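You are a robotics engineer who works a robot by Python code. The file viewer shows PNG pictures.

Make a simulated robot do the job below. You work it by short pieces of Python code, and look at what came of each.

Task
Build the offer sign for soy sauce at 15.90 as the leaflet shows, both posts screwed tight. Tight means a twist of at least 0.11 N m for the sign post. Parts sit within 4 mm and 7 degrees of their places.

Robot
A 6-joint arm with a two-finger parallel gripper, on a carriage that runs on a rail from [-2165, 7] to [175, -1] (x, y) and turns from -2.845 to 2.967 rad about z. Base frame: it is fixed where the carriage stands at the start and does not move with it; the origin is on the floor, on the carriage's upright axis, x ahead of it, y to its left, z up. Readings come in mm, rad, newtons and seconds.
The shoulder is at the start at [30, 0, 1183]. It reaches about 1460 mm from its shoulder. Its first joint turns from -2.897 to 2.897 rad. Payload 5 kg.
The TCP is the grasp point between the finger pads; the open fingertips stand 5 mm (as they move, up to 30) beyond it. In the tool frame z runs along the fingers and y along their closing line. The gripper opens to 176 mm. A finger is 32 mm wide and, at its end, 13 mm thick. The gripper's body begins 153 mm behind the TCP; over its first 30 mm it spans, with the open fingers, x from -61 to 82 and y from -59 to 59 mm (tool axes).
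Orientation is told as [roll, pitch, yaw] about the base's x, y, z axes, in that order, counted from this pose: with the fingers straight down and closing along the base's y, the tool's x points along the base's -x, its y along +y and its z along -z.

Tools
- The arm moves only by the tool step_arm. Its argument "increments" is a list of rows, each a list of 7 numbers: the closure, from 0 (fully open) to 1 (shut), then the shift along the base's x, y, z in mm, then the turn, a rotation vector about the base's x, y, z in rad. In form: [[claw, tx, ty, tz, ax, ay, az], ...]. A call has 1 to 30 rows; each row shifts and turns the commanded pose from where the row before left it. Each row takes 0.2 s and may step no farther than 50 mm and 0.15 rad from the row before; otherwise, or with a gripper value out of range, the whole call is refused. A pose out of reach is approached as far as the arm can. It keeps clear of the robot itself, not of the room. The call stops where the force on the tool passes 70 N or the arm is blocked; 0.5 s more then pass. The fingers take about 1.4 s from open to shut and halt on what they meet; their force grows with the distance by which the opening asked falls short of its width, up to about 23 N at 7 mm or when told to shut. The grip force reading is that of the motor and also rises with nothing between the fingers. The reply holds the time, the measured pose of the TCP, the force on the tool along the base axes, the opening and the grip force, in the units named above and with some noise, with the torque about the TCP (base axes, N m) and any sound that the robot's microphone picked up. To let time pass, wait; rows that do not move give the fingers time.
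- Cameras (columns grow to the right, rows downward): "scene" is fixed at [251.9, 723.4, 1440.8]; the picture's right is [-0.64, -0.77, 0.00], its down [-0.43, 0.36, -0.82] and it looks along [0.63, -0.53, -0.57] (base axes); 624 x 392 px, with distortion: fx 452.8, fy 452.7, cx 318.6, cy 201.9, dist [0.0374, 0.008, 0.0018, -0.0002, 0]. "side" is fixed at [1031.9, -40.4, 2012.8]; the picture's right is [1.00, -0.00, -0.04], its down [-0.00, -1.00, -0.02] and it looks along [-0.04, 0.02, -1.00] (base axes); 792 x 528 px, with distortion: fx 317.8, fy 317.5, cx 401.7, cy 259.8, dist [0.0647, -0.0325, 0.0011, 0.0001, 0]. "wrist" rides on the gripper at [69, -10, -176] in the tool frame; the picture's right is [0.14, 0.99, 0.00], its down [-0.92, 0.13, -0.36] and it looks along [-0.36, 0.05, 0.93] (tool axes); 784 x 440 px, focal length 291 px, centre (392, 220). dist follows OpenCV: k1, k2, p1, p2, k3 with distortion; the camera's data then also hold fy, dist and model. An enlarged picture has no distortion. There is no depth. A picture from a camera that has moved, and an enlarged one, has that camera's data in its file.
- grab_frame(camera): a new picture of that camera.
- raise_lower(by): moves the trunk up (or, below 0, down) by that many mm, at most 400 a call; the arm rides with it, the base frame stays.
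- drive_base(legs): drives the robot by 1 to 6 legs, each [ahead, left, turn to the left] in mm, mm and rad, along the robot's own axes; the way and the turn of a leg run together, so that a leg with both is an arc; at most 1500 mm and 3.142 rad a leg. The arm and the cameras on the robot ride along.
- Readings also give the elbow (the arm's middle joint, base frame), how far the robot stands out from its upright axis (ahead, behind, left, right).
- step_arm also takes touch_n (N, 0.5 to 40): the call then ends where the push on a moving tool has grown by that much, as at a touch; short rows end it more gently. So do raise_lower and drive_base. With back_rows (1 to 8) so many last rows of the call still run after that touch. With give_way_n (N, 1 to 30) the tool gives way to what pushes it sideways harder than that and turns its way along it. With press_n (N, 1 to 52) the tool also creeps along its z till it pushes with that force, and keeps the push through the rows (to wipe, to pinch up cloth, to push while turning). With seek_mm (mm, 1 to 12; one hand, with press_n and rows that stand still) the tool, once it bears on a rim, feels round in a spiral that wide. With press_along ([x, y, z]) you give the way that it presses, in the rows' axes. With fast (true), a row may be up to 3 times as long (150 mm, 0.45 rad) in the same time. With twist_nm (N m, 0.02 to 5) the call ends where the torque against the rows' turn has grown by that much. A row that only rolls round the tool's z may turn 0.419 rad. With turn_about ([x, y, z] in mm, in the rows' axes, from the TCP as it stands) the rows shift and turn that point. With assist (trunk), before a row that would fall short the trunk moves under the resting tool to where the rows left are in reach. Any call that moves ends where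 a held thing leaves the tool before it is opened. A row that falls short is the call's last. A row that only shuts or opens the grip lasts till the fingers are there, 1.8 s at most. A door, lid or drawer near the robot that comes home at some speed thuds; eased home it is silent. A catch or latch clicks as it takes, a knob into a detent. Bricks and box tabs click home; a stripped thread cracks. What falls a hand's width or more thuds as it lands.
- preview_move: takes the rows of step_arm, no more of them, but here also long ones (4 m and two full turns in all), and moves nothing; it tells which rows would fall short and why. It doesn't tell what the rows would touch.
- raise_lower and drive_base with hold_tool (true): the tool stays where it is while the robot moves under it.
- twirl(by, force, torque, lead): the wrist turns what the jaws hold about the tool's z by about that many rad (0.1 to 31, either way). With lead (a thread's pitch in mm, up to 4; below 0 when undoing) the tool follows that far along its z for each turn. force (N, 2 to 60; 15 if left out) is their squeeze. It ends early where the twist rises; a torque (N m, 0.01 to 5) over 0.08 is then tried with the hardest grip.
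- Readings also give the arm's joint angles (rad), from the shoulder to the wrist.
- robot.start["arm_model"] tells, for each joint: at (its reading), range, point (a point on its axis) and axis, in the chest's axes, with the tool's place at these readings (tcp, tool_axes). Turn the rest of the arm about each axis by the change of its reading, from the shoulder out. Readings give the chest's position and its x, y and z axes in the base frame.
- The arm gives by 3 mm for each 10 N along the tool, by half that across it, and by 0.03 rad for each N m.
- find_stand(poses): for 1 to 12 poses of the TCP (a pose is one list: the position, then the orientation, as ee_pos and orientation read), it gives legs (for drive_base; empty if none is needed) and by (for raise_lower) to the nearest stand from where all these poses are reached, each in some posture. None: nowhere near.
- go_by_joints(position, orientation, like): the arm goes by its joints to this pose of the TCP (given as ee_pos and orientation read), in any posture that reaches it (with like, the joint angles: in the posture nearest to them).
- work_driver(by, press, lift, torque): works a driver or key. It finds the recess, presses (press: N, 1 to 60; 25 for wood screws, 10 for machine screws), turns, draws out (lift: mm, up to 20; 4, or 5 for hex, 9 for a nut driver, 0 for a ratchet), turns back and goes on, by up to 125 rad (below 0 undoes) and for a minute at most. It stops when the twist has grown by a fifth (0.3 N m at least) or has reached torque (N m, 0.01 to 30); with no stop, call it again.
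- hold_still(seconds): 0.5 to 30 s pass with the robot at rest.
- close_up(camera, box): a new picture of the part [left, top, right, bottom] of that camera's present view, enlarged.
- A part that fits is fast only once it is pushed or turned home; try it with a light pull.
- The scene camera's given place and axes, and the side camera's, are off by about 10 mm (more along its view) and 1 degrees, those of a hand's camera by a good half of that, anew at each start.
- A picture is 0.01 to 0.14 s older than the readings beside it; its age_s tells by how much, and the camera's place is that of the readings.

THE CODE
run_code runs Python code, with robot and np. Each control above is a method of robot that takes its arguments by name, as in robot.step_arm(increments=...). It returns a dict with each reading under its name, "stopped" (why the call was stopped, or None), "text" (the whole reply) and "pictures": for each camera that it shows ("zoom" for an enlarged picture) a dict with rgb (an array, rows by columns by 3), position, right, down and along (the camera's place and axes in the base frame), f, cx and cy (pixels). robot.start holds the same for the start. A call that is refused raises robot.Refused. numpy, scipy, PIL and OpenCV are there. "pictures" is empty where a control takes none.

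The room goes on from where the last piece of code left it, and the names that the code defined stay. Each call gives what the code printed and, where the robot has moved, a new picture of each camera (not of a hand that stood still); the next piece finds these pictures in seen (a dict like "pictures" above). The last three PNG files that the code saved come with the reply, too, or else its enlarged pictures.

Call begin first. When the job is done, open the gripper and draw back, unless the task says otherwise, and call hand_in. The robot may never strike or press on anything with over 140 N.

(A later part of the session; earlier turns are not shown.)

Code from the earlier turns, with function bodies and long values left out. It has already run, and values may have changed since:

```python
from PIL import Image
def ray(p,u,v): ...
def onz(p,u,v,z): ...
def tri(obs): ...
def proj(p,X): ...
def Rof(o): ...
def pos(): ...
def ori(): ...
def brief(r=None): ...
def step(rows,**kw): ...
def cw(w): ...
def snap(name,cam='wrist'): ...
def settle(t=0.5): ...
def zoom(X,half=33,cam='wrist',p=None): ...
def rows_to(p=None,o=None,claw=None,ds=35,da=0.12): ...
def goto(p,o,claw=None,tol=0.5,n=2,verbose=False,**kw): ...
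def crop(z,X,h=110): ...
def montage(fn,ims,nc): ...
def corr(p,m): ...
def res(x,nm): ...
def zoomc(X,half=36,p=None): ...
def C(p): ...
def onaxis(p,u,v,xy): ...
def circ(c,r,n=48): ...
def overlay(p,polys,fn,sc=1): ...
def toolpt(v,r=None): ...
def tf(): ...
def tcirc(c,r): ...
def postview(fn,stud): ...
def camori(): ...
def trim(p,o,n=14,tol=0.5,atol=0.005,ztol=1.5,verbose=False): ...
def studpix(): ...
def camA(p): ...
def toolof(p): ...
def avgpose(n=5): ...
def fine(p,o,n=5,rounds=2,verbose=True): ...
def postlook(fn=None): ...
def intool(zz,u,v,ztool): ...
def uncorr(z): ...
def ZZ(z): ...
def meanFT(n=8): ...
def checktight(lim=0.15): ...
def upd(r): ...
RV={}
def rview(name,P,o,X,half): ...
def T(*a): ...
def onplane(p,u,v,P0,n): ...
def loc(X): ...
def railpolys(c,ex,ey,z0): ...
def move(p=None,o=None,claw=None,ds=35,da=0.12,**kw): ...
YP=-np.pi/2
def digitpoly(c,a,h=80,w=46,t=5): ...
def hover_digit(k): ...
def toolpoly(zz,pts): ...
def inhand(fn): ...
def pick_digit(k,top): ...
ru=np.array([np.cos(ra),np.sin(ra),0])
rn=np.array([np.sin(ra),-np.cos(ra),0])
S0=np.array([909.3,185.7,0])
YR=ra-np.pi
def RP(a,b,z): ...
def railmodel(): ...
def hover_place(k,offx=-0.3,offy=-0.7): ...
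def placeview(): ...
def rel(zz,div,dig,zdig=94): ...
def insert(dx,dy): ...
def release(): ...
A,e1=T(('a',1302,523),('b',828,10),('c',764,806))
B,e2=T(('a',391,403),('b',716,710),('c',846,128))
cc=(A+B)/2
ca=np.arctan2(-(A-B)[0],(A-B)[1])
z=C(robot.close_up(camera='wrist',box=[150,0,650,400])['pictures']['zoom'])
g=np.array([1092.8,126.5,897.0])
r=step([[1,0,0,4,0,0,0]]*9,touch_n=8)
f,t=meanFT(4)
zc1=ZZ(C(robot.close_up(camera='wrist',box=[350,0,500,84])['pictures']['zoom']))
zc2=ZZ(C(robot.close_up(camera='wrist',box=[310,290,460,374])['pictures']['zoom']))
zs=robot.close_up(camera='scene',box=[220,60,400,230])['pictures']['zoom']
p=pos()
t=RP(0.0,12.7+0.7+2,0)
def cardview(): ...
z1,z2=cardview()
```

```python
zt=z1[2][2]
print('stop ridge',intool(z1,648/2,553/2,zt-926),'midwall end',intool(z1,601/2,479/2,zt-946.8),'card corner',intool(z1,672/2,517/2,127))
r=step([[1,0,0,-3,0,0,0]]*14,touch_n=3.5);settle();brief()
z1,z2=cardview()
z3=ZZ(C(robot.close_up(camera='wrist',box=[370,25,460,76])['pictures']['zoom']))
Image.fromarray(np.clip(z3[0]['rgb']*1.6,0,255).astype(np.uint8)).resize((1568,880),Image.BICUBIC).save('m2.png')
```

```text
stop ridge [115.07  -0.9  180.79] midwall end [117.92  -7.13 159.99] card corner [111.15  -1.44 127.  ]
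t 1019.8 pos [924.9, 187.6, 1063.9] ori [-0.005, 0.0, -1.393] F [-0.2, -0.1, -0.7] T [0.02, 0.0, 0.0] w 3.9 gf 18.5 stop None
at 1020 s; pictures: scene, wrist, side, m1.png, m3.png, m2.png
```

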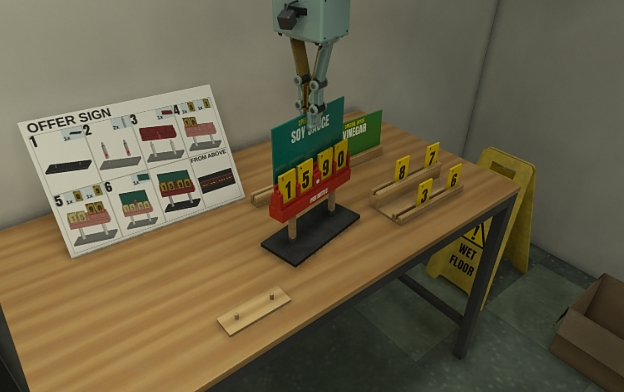

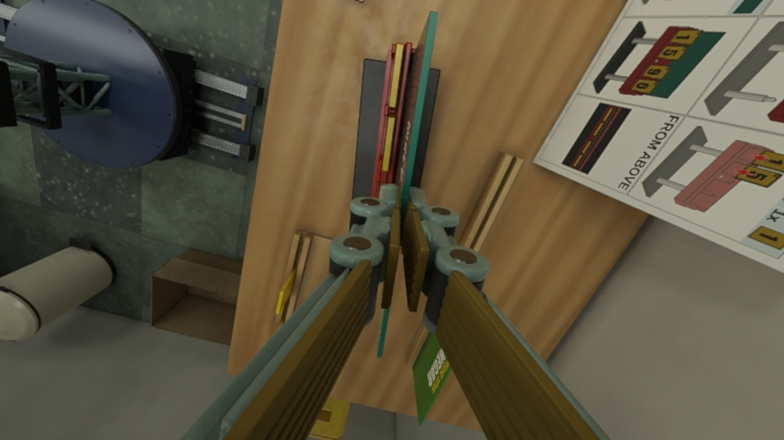

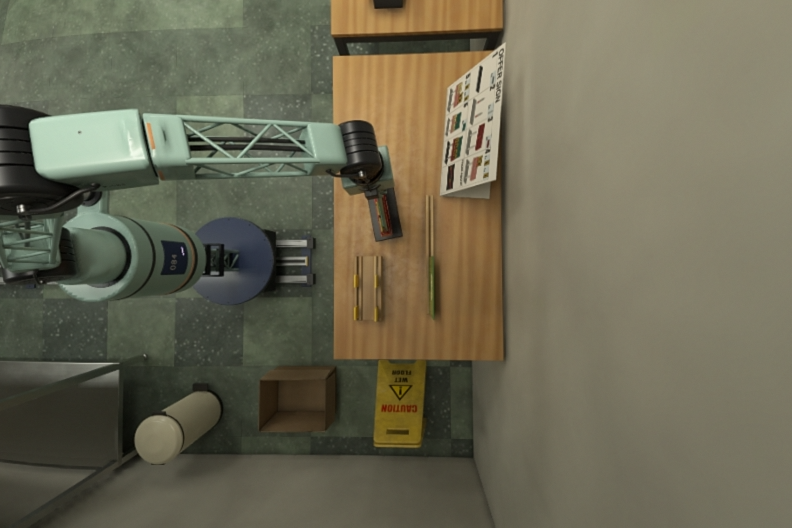

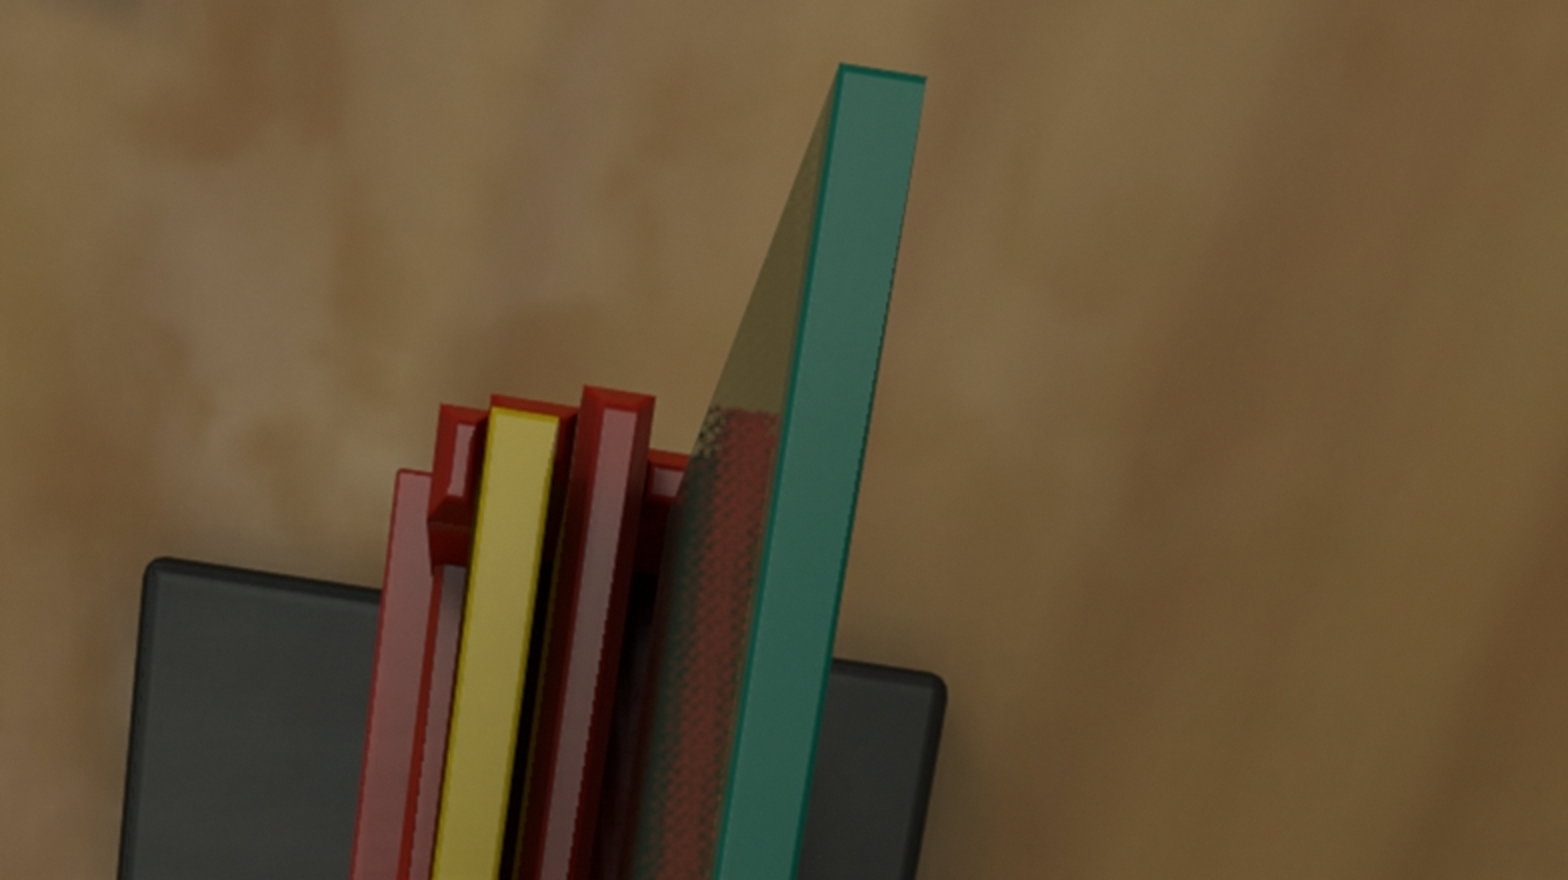

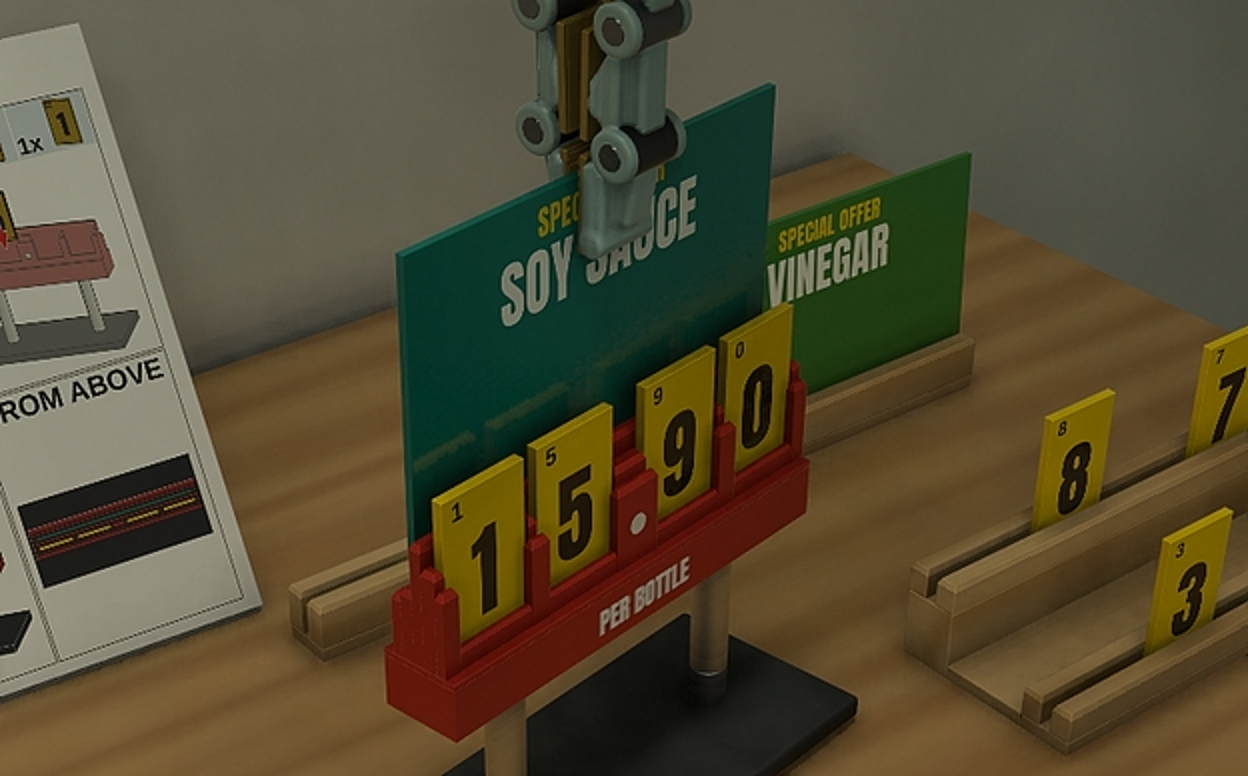

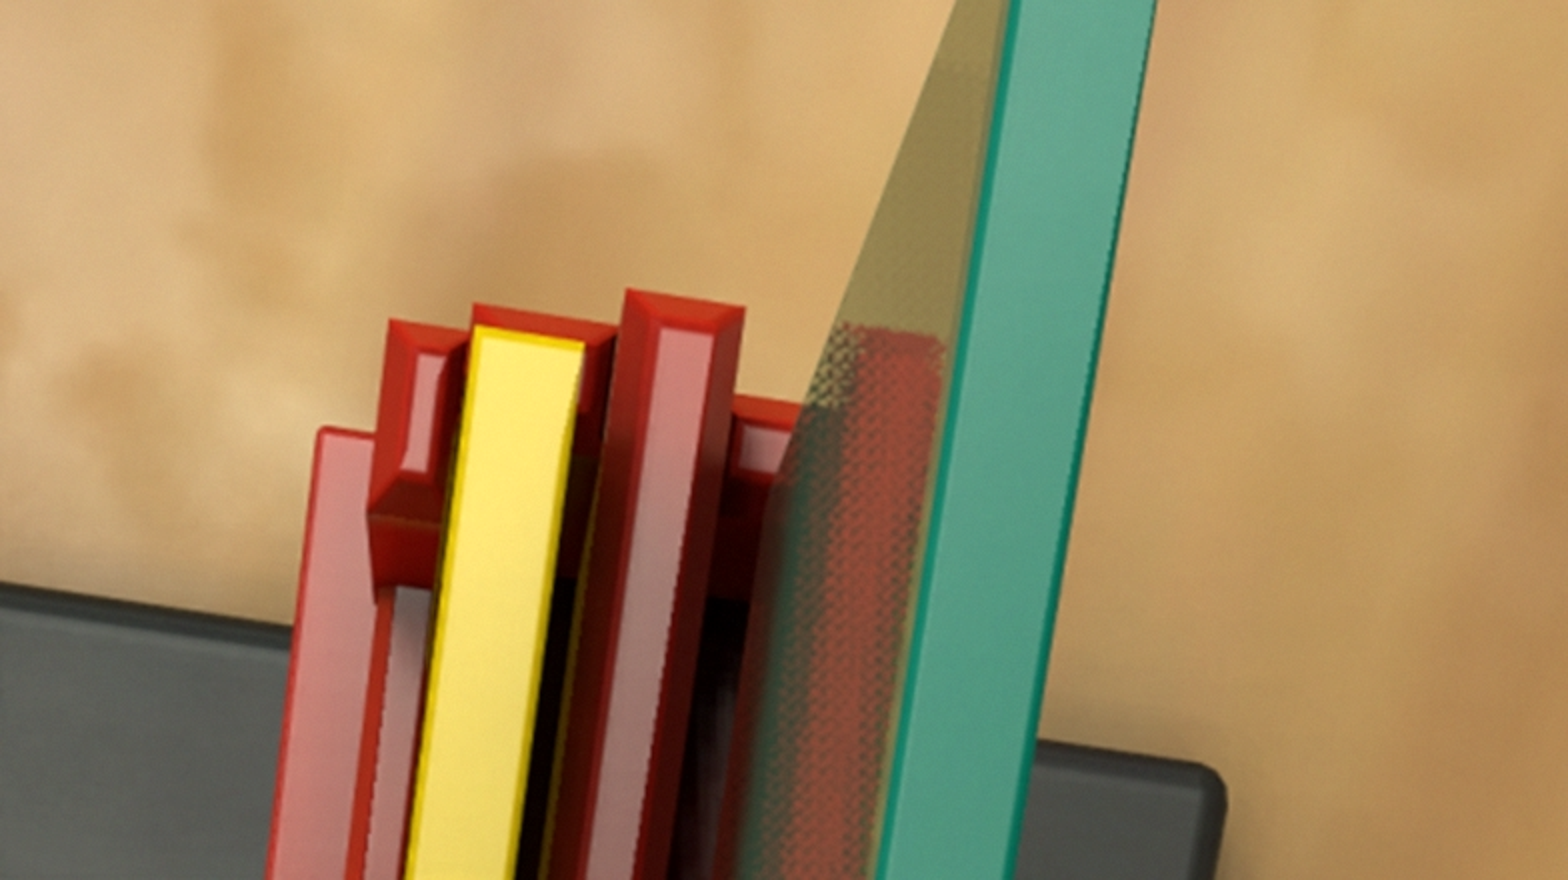

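```python
zt=z3[2][2];print(zt)
print('mid front',intool(z3,626/2,289/2,zt-946.8),'mid back',intool(z3,745/2,308/2,zt-946.8))
print('stop outer',intool(z3,760/2,398/2,zt-922.5),'stop inner',intool(z3,745/2,511/2,zt-922.5),'stop floor',intool(z3,725/2,598/2,zt-892))
print('card corner',intool(z3,770/2,505/2,127))
zf=ZZ(C(robot.close_up(camera='wrist',box=[340,110,470,200])['pictures']['zoom']))
Image.fromarray(np.clip(zf[0]['rgb']*1.6,0,255).astype(np.uint8)).resize((1568,880),Image.BICUBIC).save('m2.png')
```

```text
1063.5095481917826
mid front [118.11 -10.54 116.71] mid back [118.09  -4.59 116.71]
stop outer [118.1   -2.24 141.01] stop inner [112.72  -2.19 141.01] stop floor [112.2   -1.41 171.51]
card corner [111.25  -1.52 127.  ]
at 1020 s; pictures: m2.png
```

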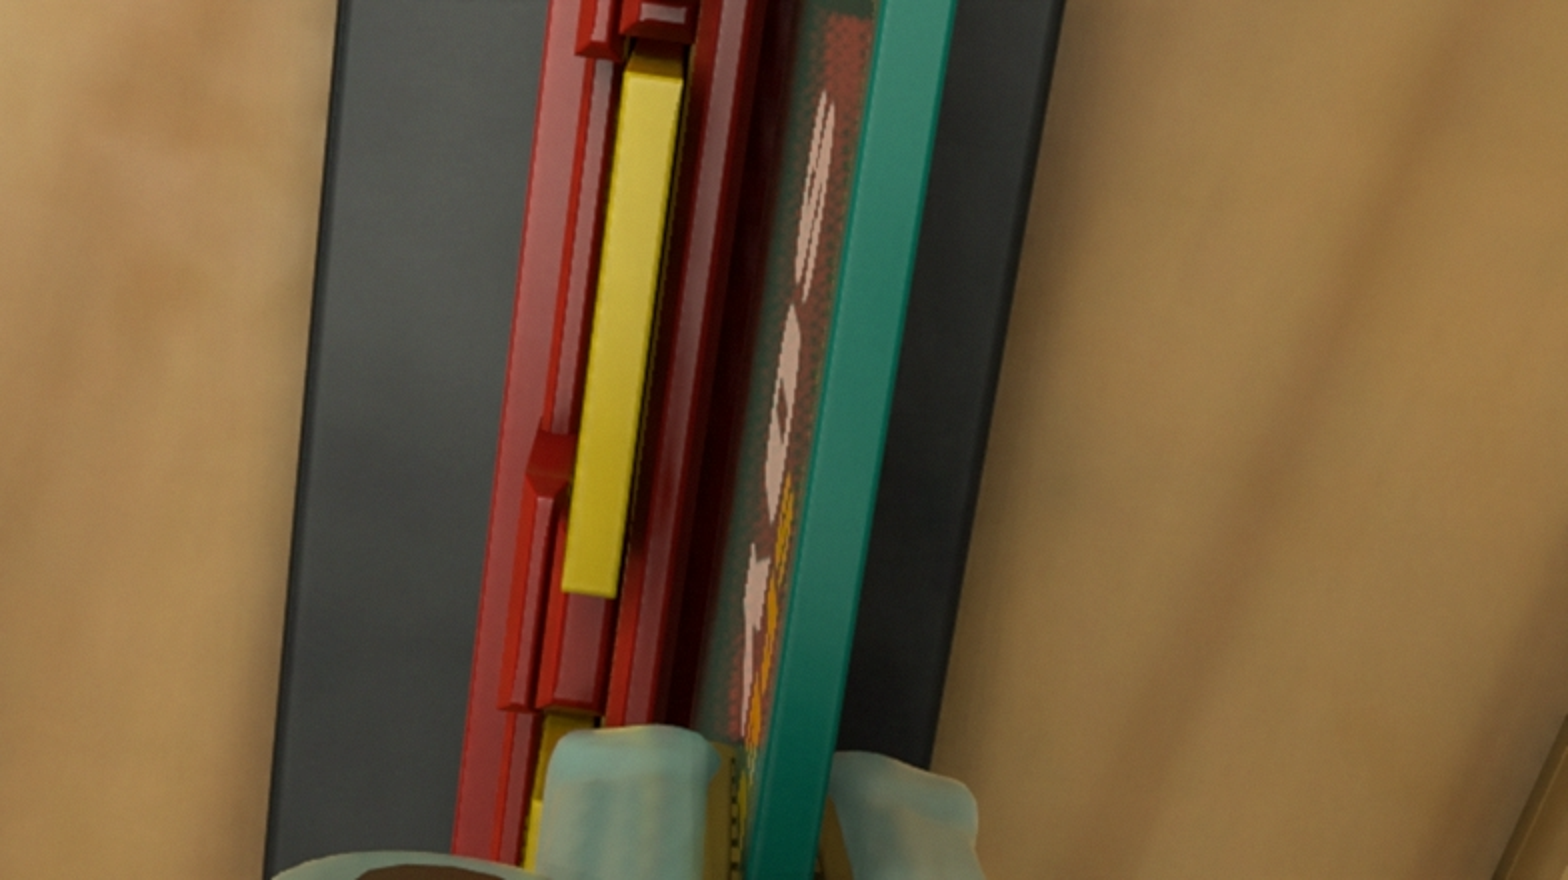

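```python
d=0.3*ru-2.2*rn
step([[1,*d,0,0,0]]);settle();brief()
r=step([[1,0,0,-2,0,0,0]]*26,touch_n=3.5);brief();settle();brief()
z1,z2=cardview()
```

```text
t 1020.9 pos [922.8, 189.6, 1064.6] ori [-0.005, 0.0, -1.393] F [0.2, -0.5, -0.4] T [0.0, -0.08, 0.0] w 3.9 gf 18.1 stop None
t 1025.9 pos [922.2, 188.8, 1021.3] ori [-0.005, -0.002, -1.393] F [-0.3, 0.3, -0.5] T [-0.06, -0.02, -0.01] w 3.9 gf 18.9 stop stopped in row 23: the force on the tool changed by as much as was asked; the commanded pose now lies on the row's line, as far along as the tool got
t 1026.4 pos [921.9, 188.9, 1020.4] ori [-0.005, -0.004, -1.394] F [0.4, 0.5, 0.8] T [-0.05, -0.04, 0.04] w 3.9 gf 19.2 stop None
at 1026 s; pictures: scene, wrist, side, m1.png, m2.png, m3.png
```

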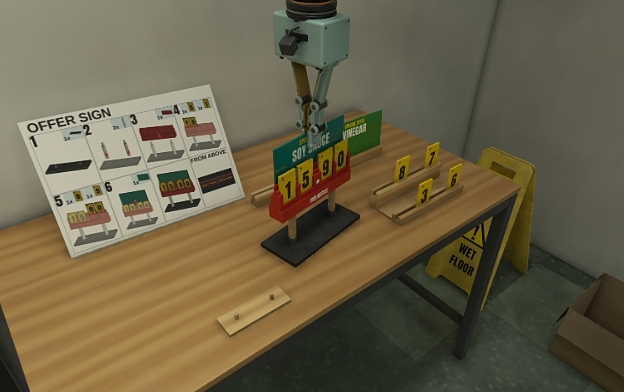

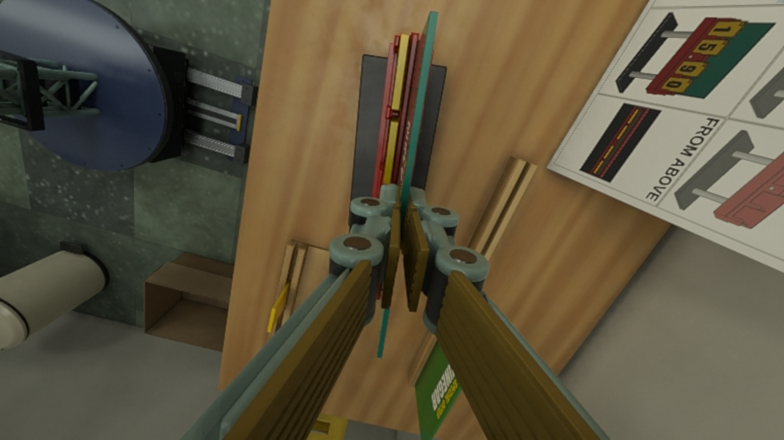

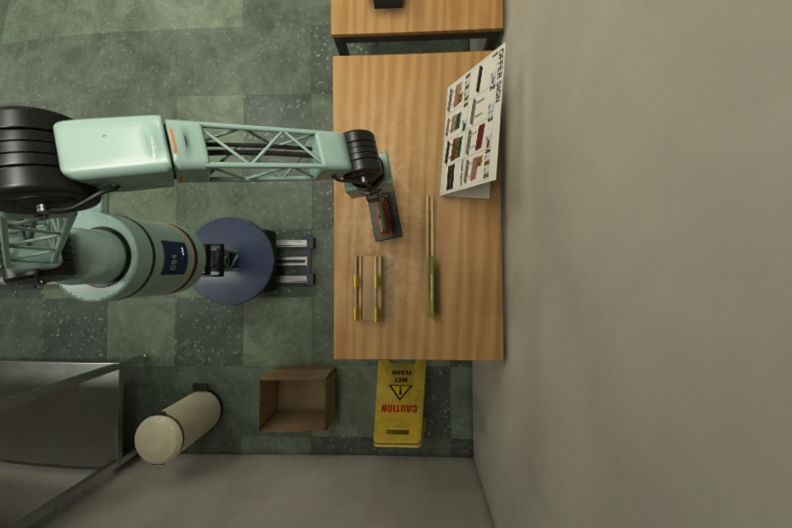

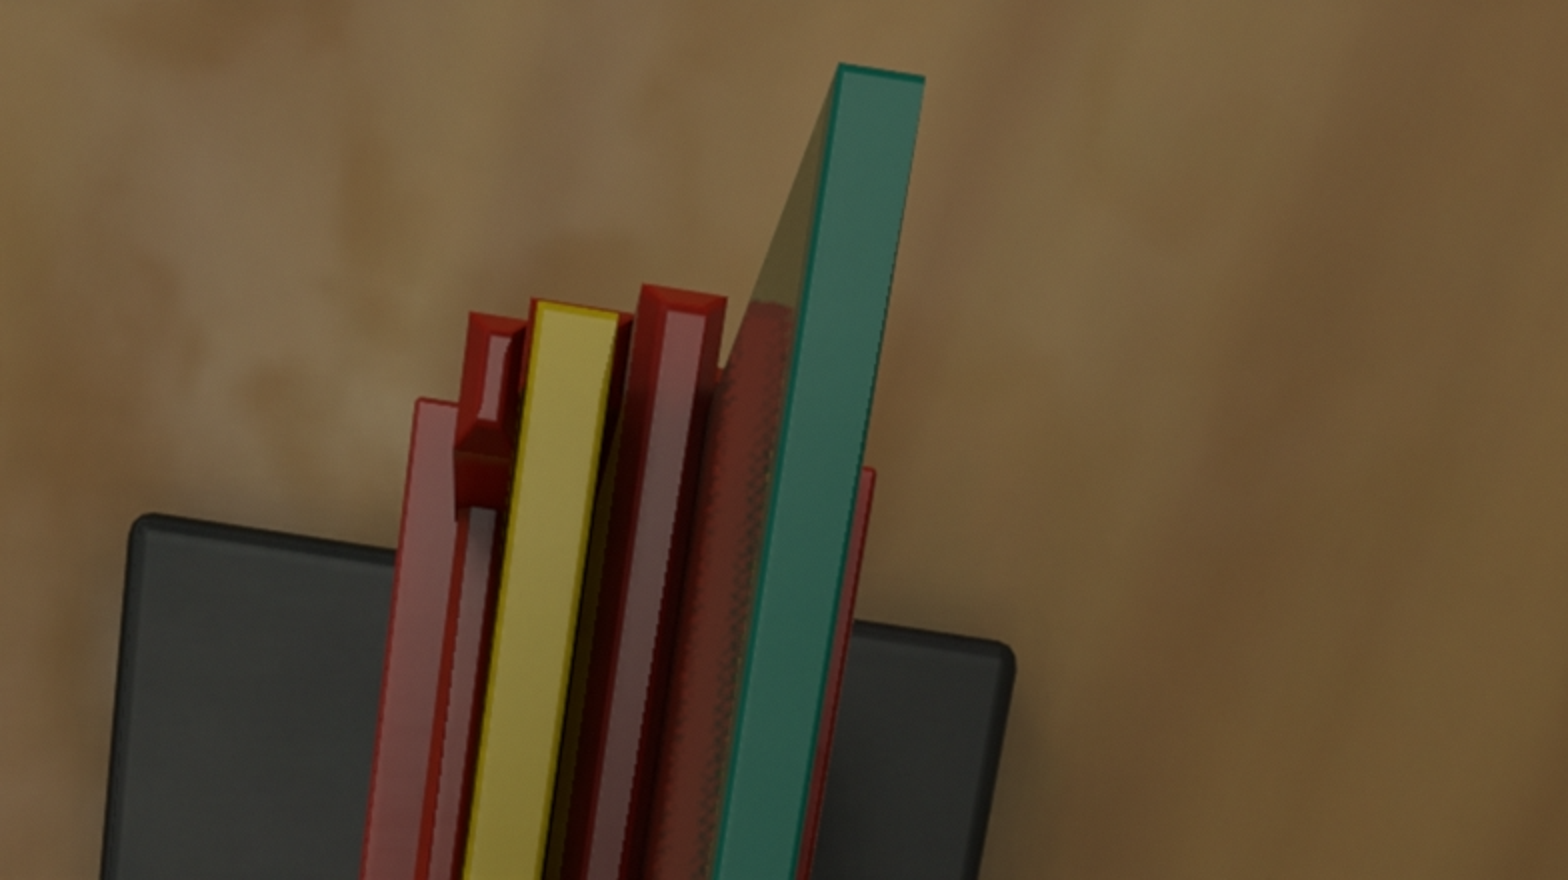

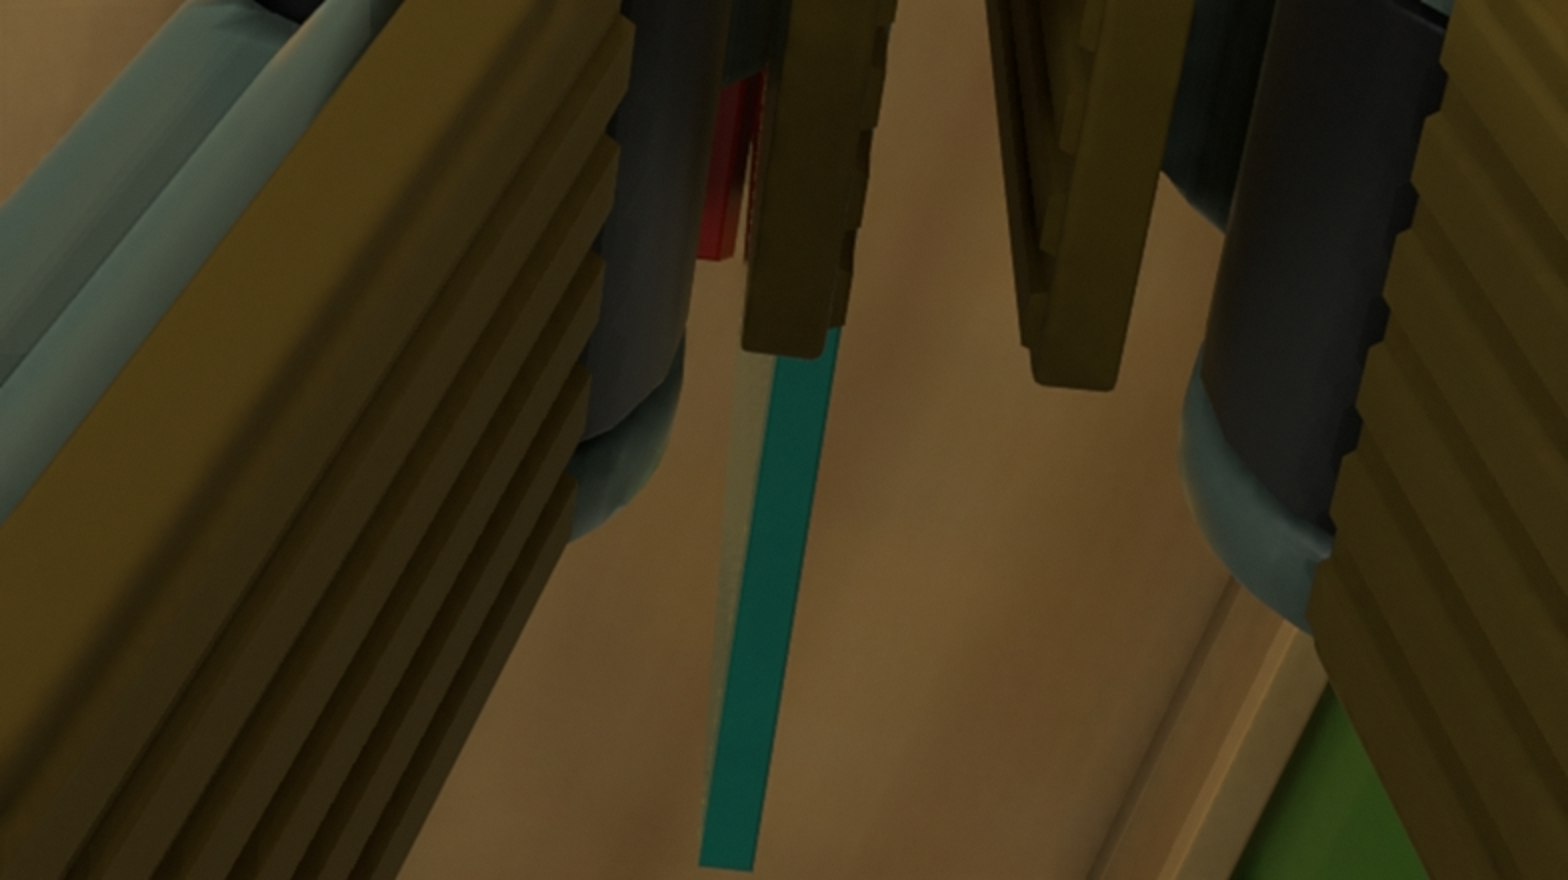

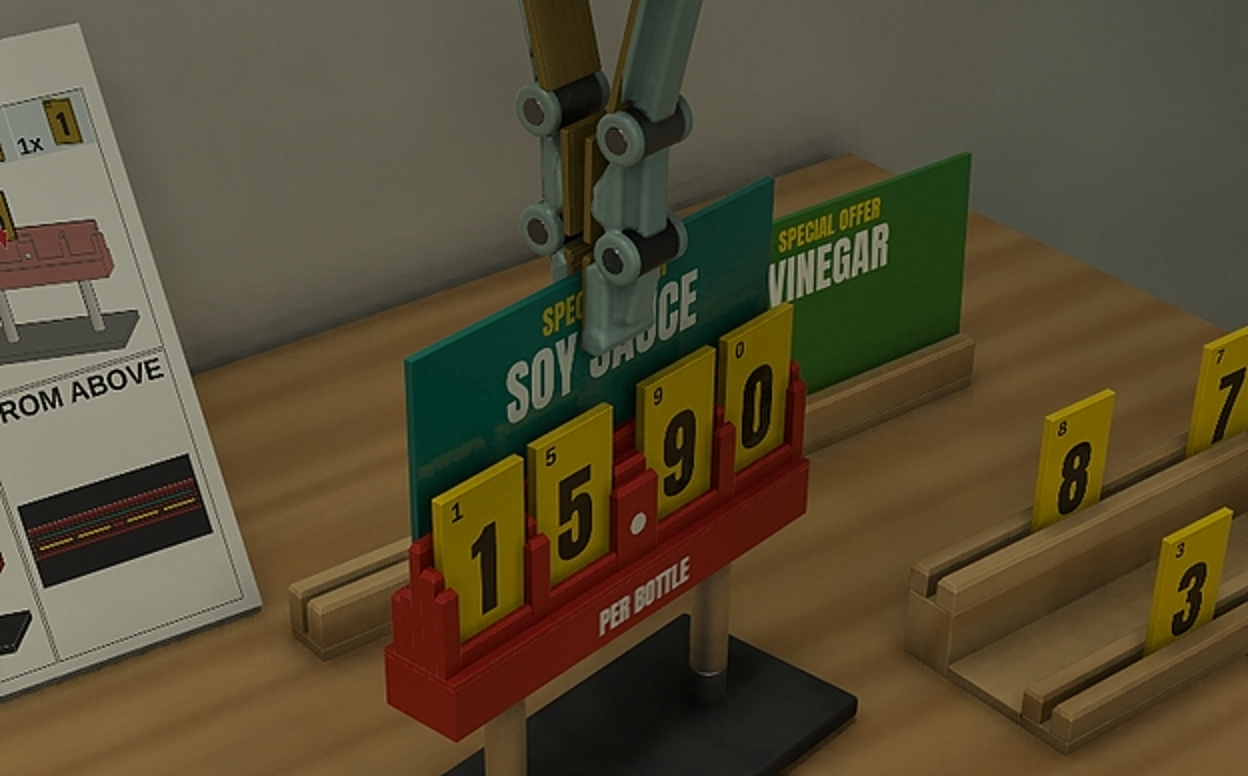

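```python
step([[cw(30),0,0,0,0,0,0]]);settle();brief()
p=pos();move([p[0],p[1],1110],None,ds=12);settle()
step([[0,0,0,0,0,0,0]])
Xs=[917,187,930]
rview('b',[1030,185,1120],[0,0,-1.39],Xs,125)
goto([850,170,1110],[0,0,0.176],n=0)
goto([730,155,1080],[0,0,0.176],n=0)
goto([730,155,900],[0,0,0.176],n=0)
z=C(robot.close_up(camera='wrist',box=[150,200,640,440])['pictures']['zoom']);RV['f']=z
Image.fromarray(RV['b']['rgb']).resize((1568,880),Image.BICUBIC).save('m1.png')
Image.fromarray(z['rgb'][::-1,::-1]).resize((1568,880),Image.BICUBIC).save('m2.png')
zs=robot.close_up(camera='scene',box=[240,110,390,275])['pictures']['zoom']
Image.fromarray(zs['rgb']).resize((1248,776),Image.BICUBIC).save('m3.png')
```

```text
t 1027.7 pos [922.0, 188.8, 1020.4] ori [-0.005, -0.004, -1.394] F [0.0, 0.2, 0.1] T [0.01, 0.04, 0.05] w 29.9 gf 0.0 stop None
at 1041 s; pictures: scene, wrist, side, m1.png, m2.png, m3.png
```

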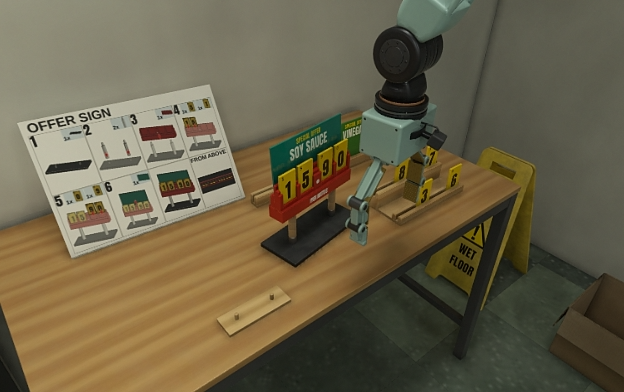

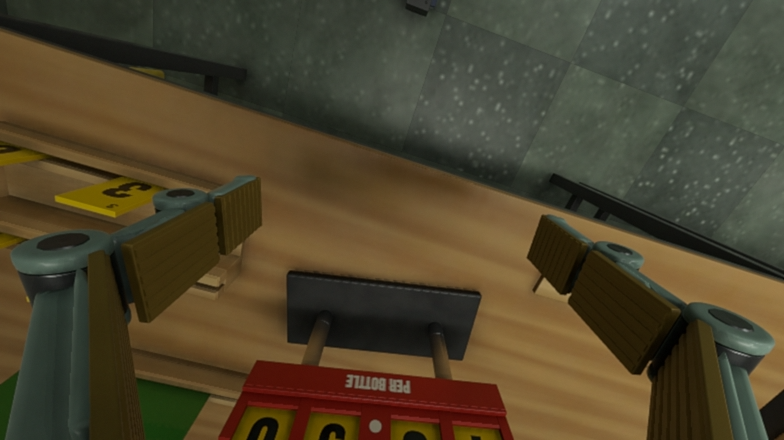

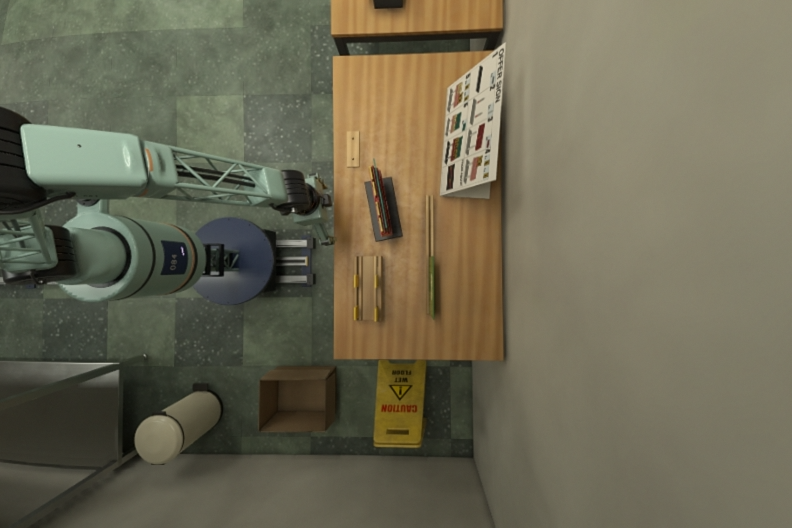

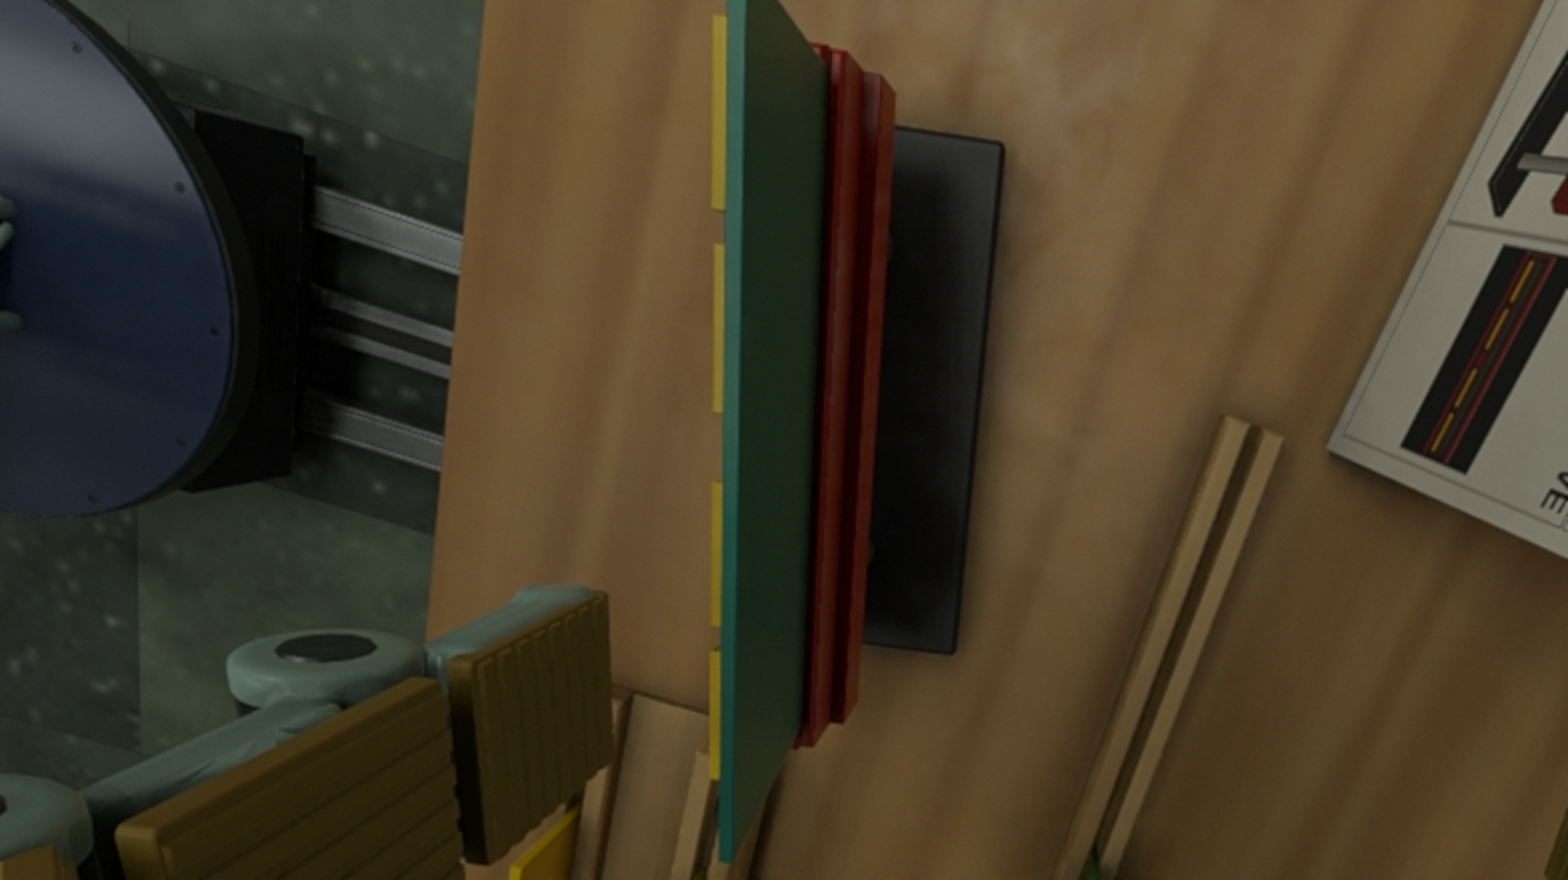

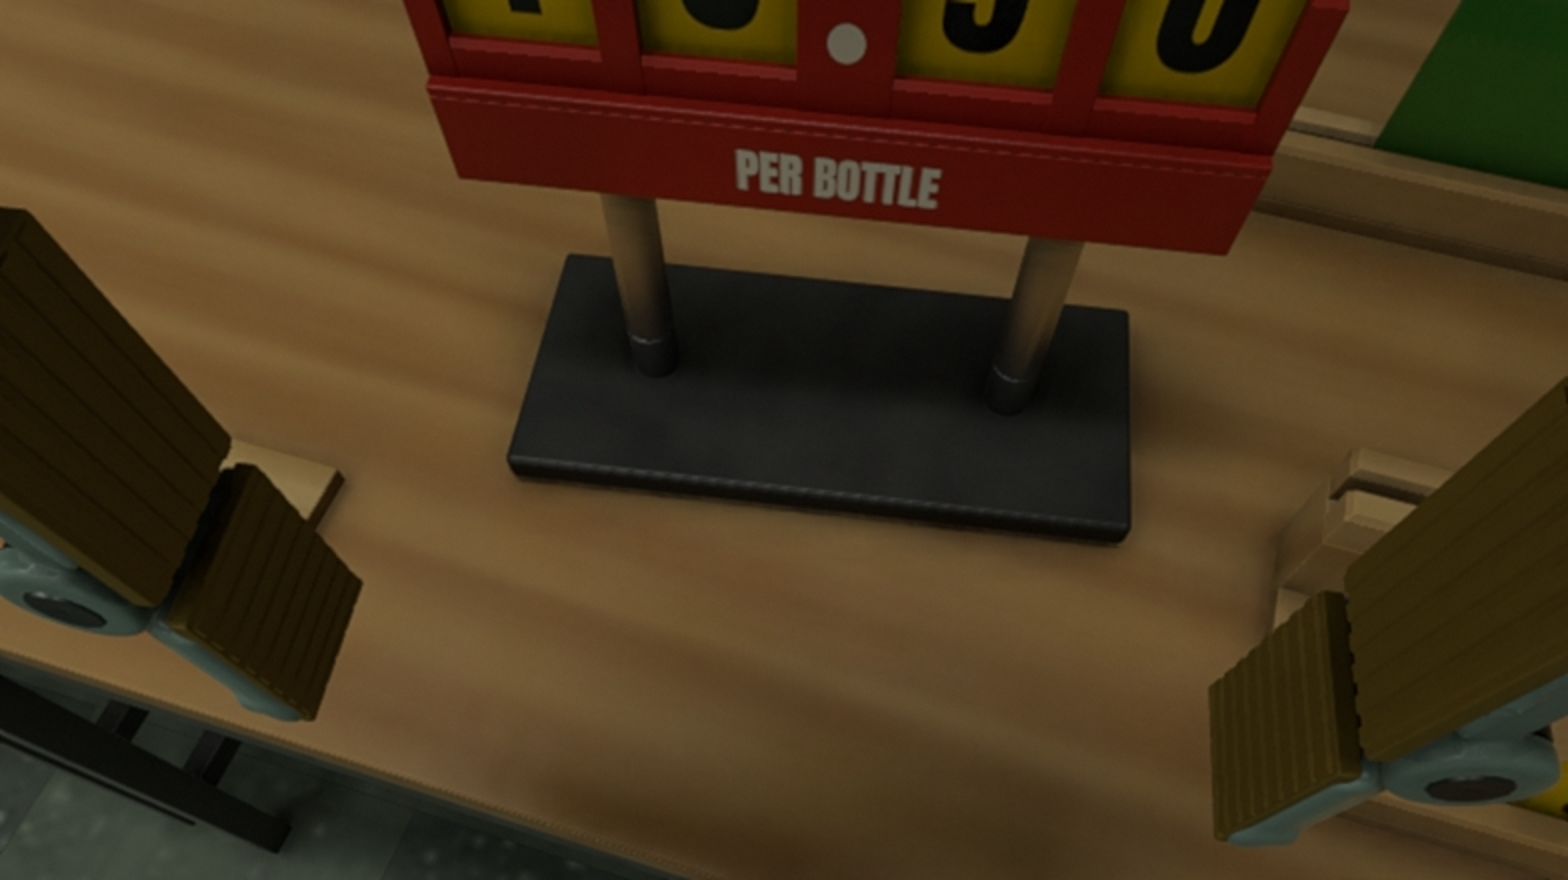

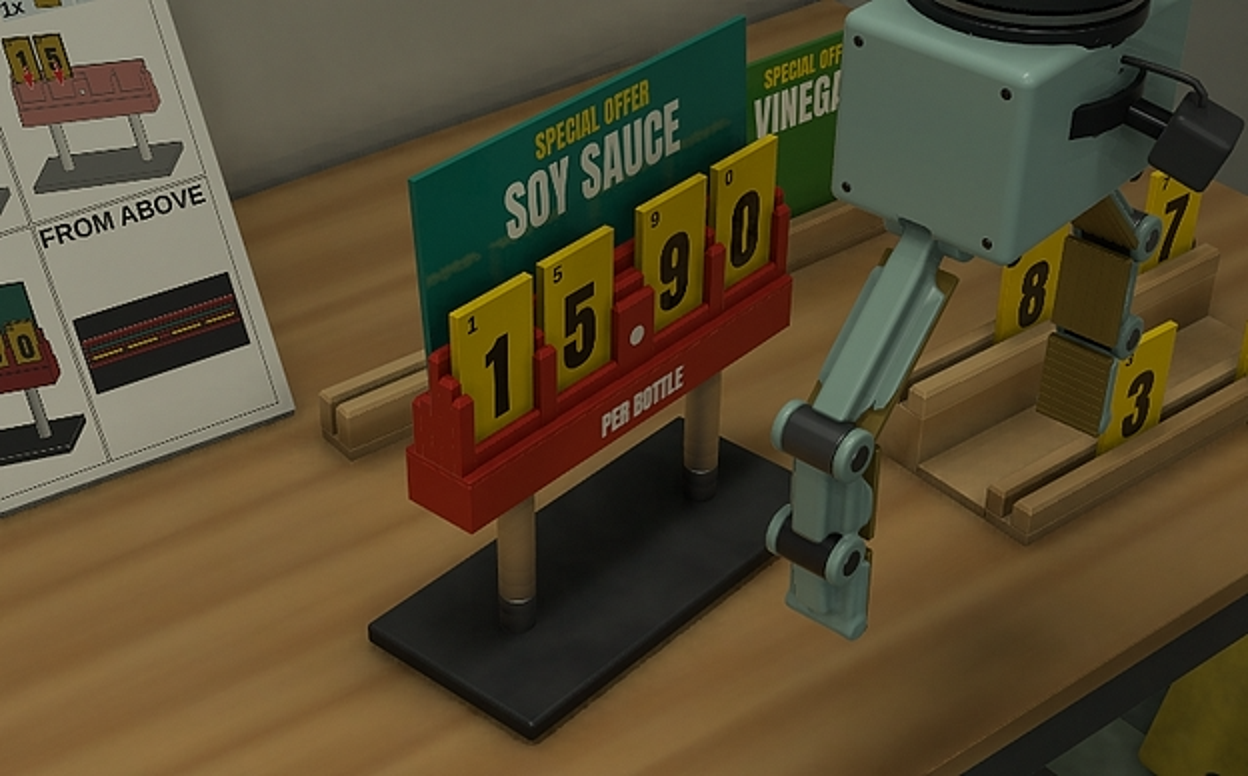

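```python
goto([730,155,1120],[0,0,0.176],n=0)
t=RP(0,12.7+10,0)
goto([t[0],t[1],1120],[0,0,YR],n=0)
goto([t[0],t[1],1085],[0,0,YR],n=0)
def leanview():
    z=ZZ(C(robot.close_up(camera='wrist',box=[330,10,490,100])['pictures']['zoom']))
    Image.fromarray(np.clip(z[0]['rgb']*1.4,0,255).astype(np.uint8)).resize((1568,880),Image.BICUBIC).save('m1.png')
    return z
zl=leanview()
X=onz(RV['b'],727/2,860/2,1024);print((X-S0)@ru,(X-S0)@rn)
```

```text
-110.15366284959886 19.48474542468492
at 1048 s; pictures: scene, wrist, side, m1.png
```

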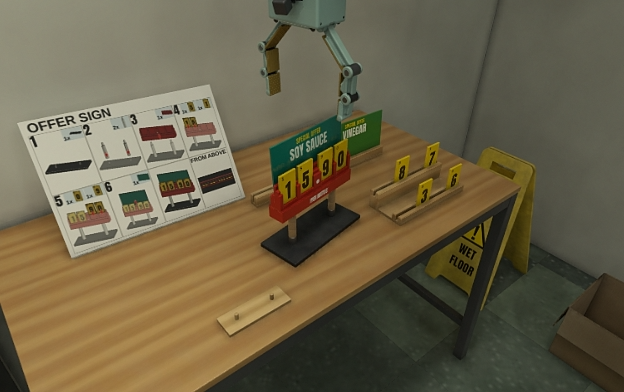

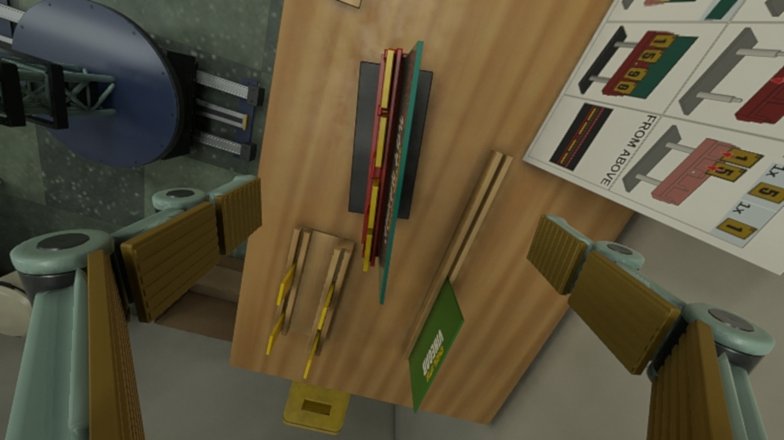

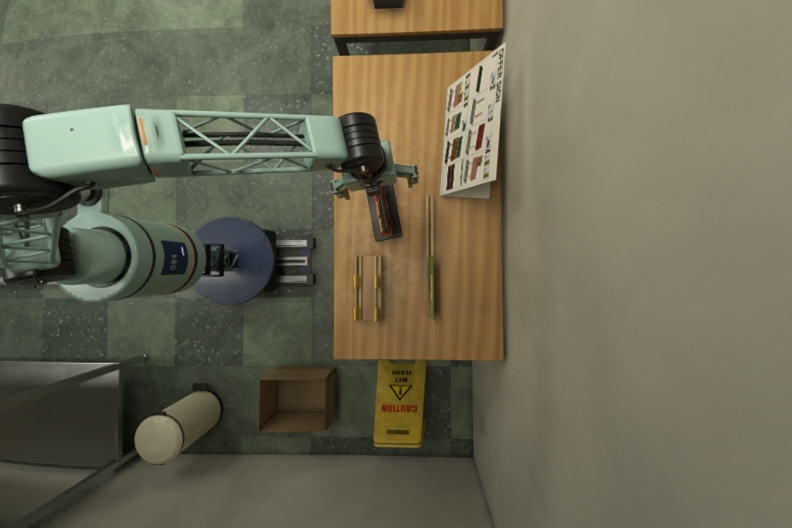

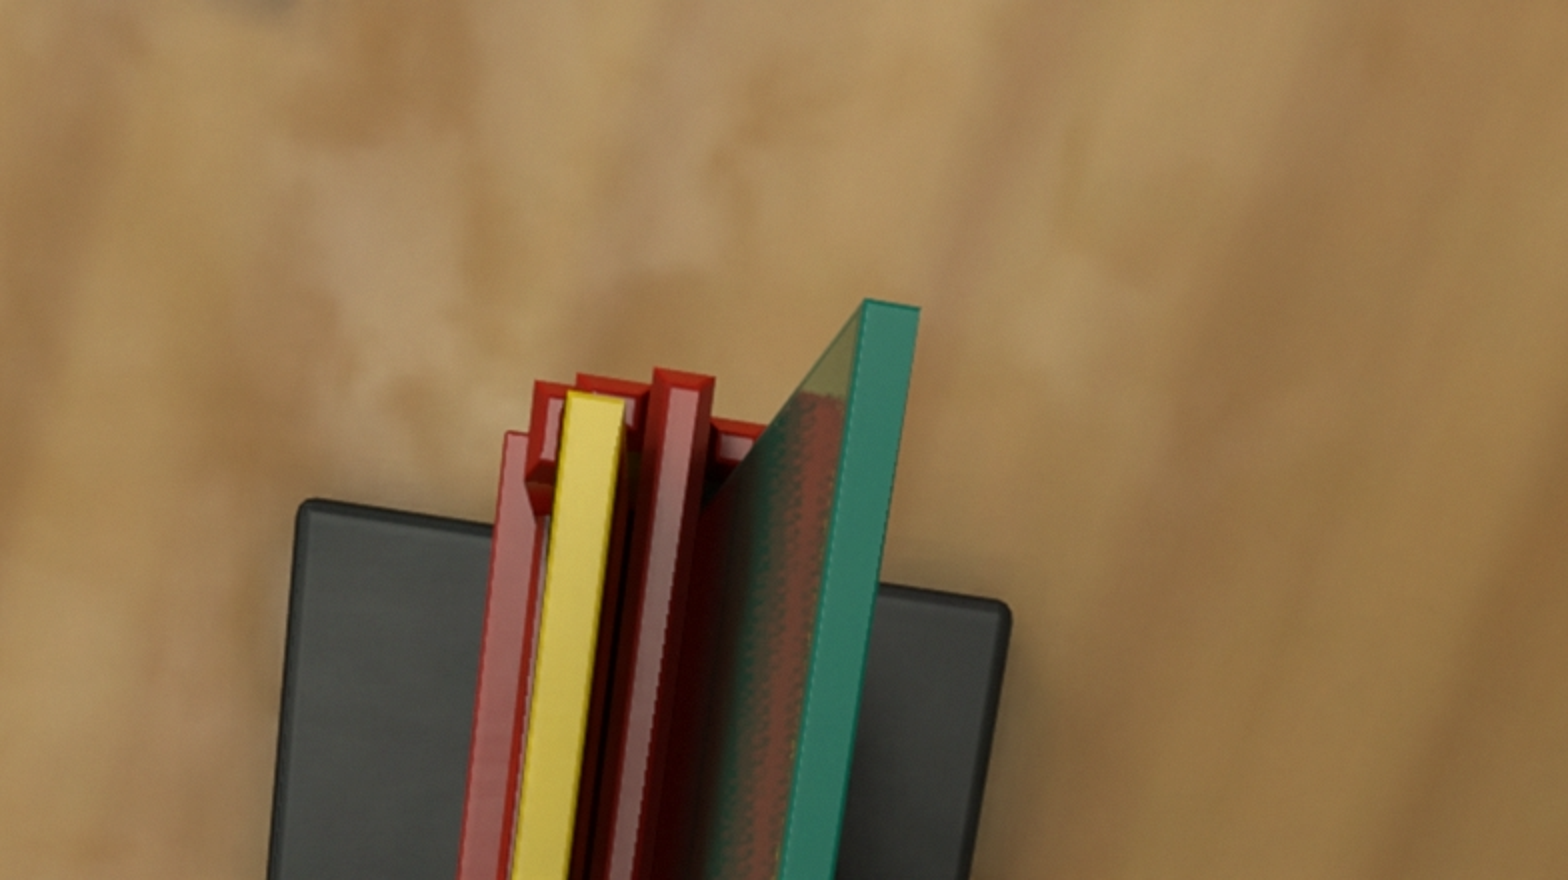

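```python
def lc(z,u,v,h):
    X=onz(z[0],u/2-.25,v/2-.25,h);return np.array([(X-S0)@ru,(X-S0)@rn,h])
print('card top front',lc(zl,864,298,1024),'back',lc(zl,921,307,1024))
print('mid wall front',lc(zl,654,368,946.8),'back',lc(zl,715,377,946.8))
print('digit top',lc(zl,567,391,968),lc(zl,625,399,968))
```

```text
card top front [ 112.86   19.39 1024.  ] back [ 112.85   23.45 1024.  ]
mid wall front [118.     4.25 946.8 ] back [118.03  10.06 946.8 ]
digit top [112.13  -2.8  968.  ] [112.2    2.35 968.  ]
at 1048 s; pictures: none, as the robot has not moved
```

```python
t=RP(0,22.0,0)
step([[cw(18),0,0,0,0,0,0]]);settle()
goto([t[0],t[1],1066],[0,0,YR],n=0)
fine([t[0],t[1],1066],[0,0,YR],rounds=2)
r=step([[cw(18),0,0,-2,0,0,0]]*13,touch_n=2.5);brief()
assert not r['stopped']
# back pad starts at about b=22-0.7+9=30.3; go to b=14.5
d=-rn*(15.8/30)
r=step([[cw(18),*d,0,0,0]]*30,touch_n=2.5);settle();brief()
zl=leanview()
```

```text
fine err [ 2.41  0.79 -0.22] [0.54 9.3  0.66]
  fine err [ 0.71  0.82 -0.48] [ 2.58 -2.94 -0.  ]
t 1065.7 pos [931.4, 189.5, 1038.9] ori [0.0, 0.004, -1.395] F [-0.2, -0.1, -0.3] T [0.03, -0.02, 0.03] w 17.8 gf 0.0 stop None
t 1072.4 pos [914.9, 188.0, 1040.0] ori [0.0, 0.004, -1.395] F [-0.9, 0.8, -0.6] T [0.0, 0.01, -0.02] w 17.8 gf 0.1 stop None
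at 1072 s; pictures: scene, wrist, side, m1.png
```

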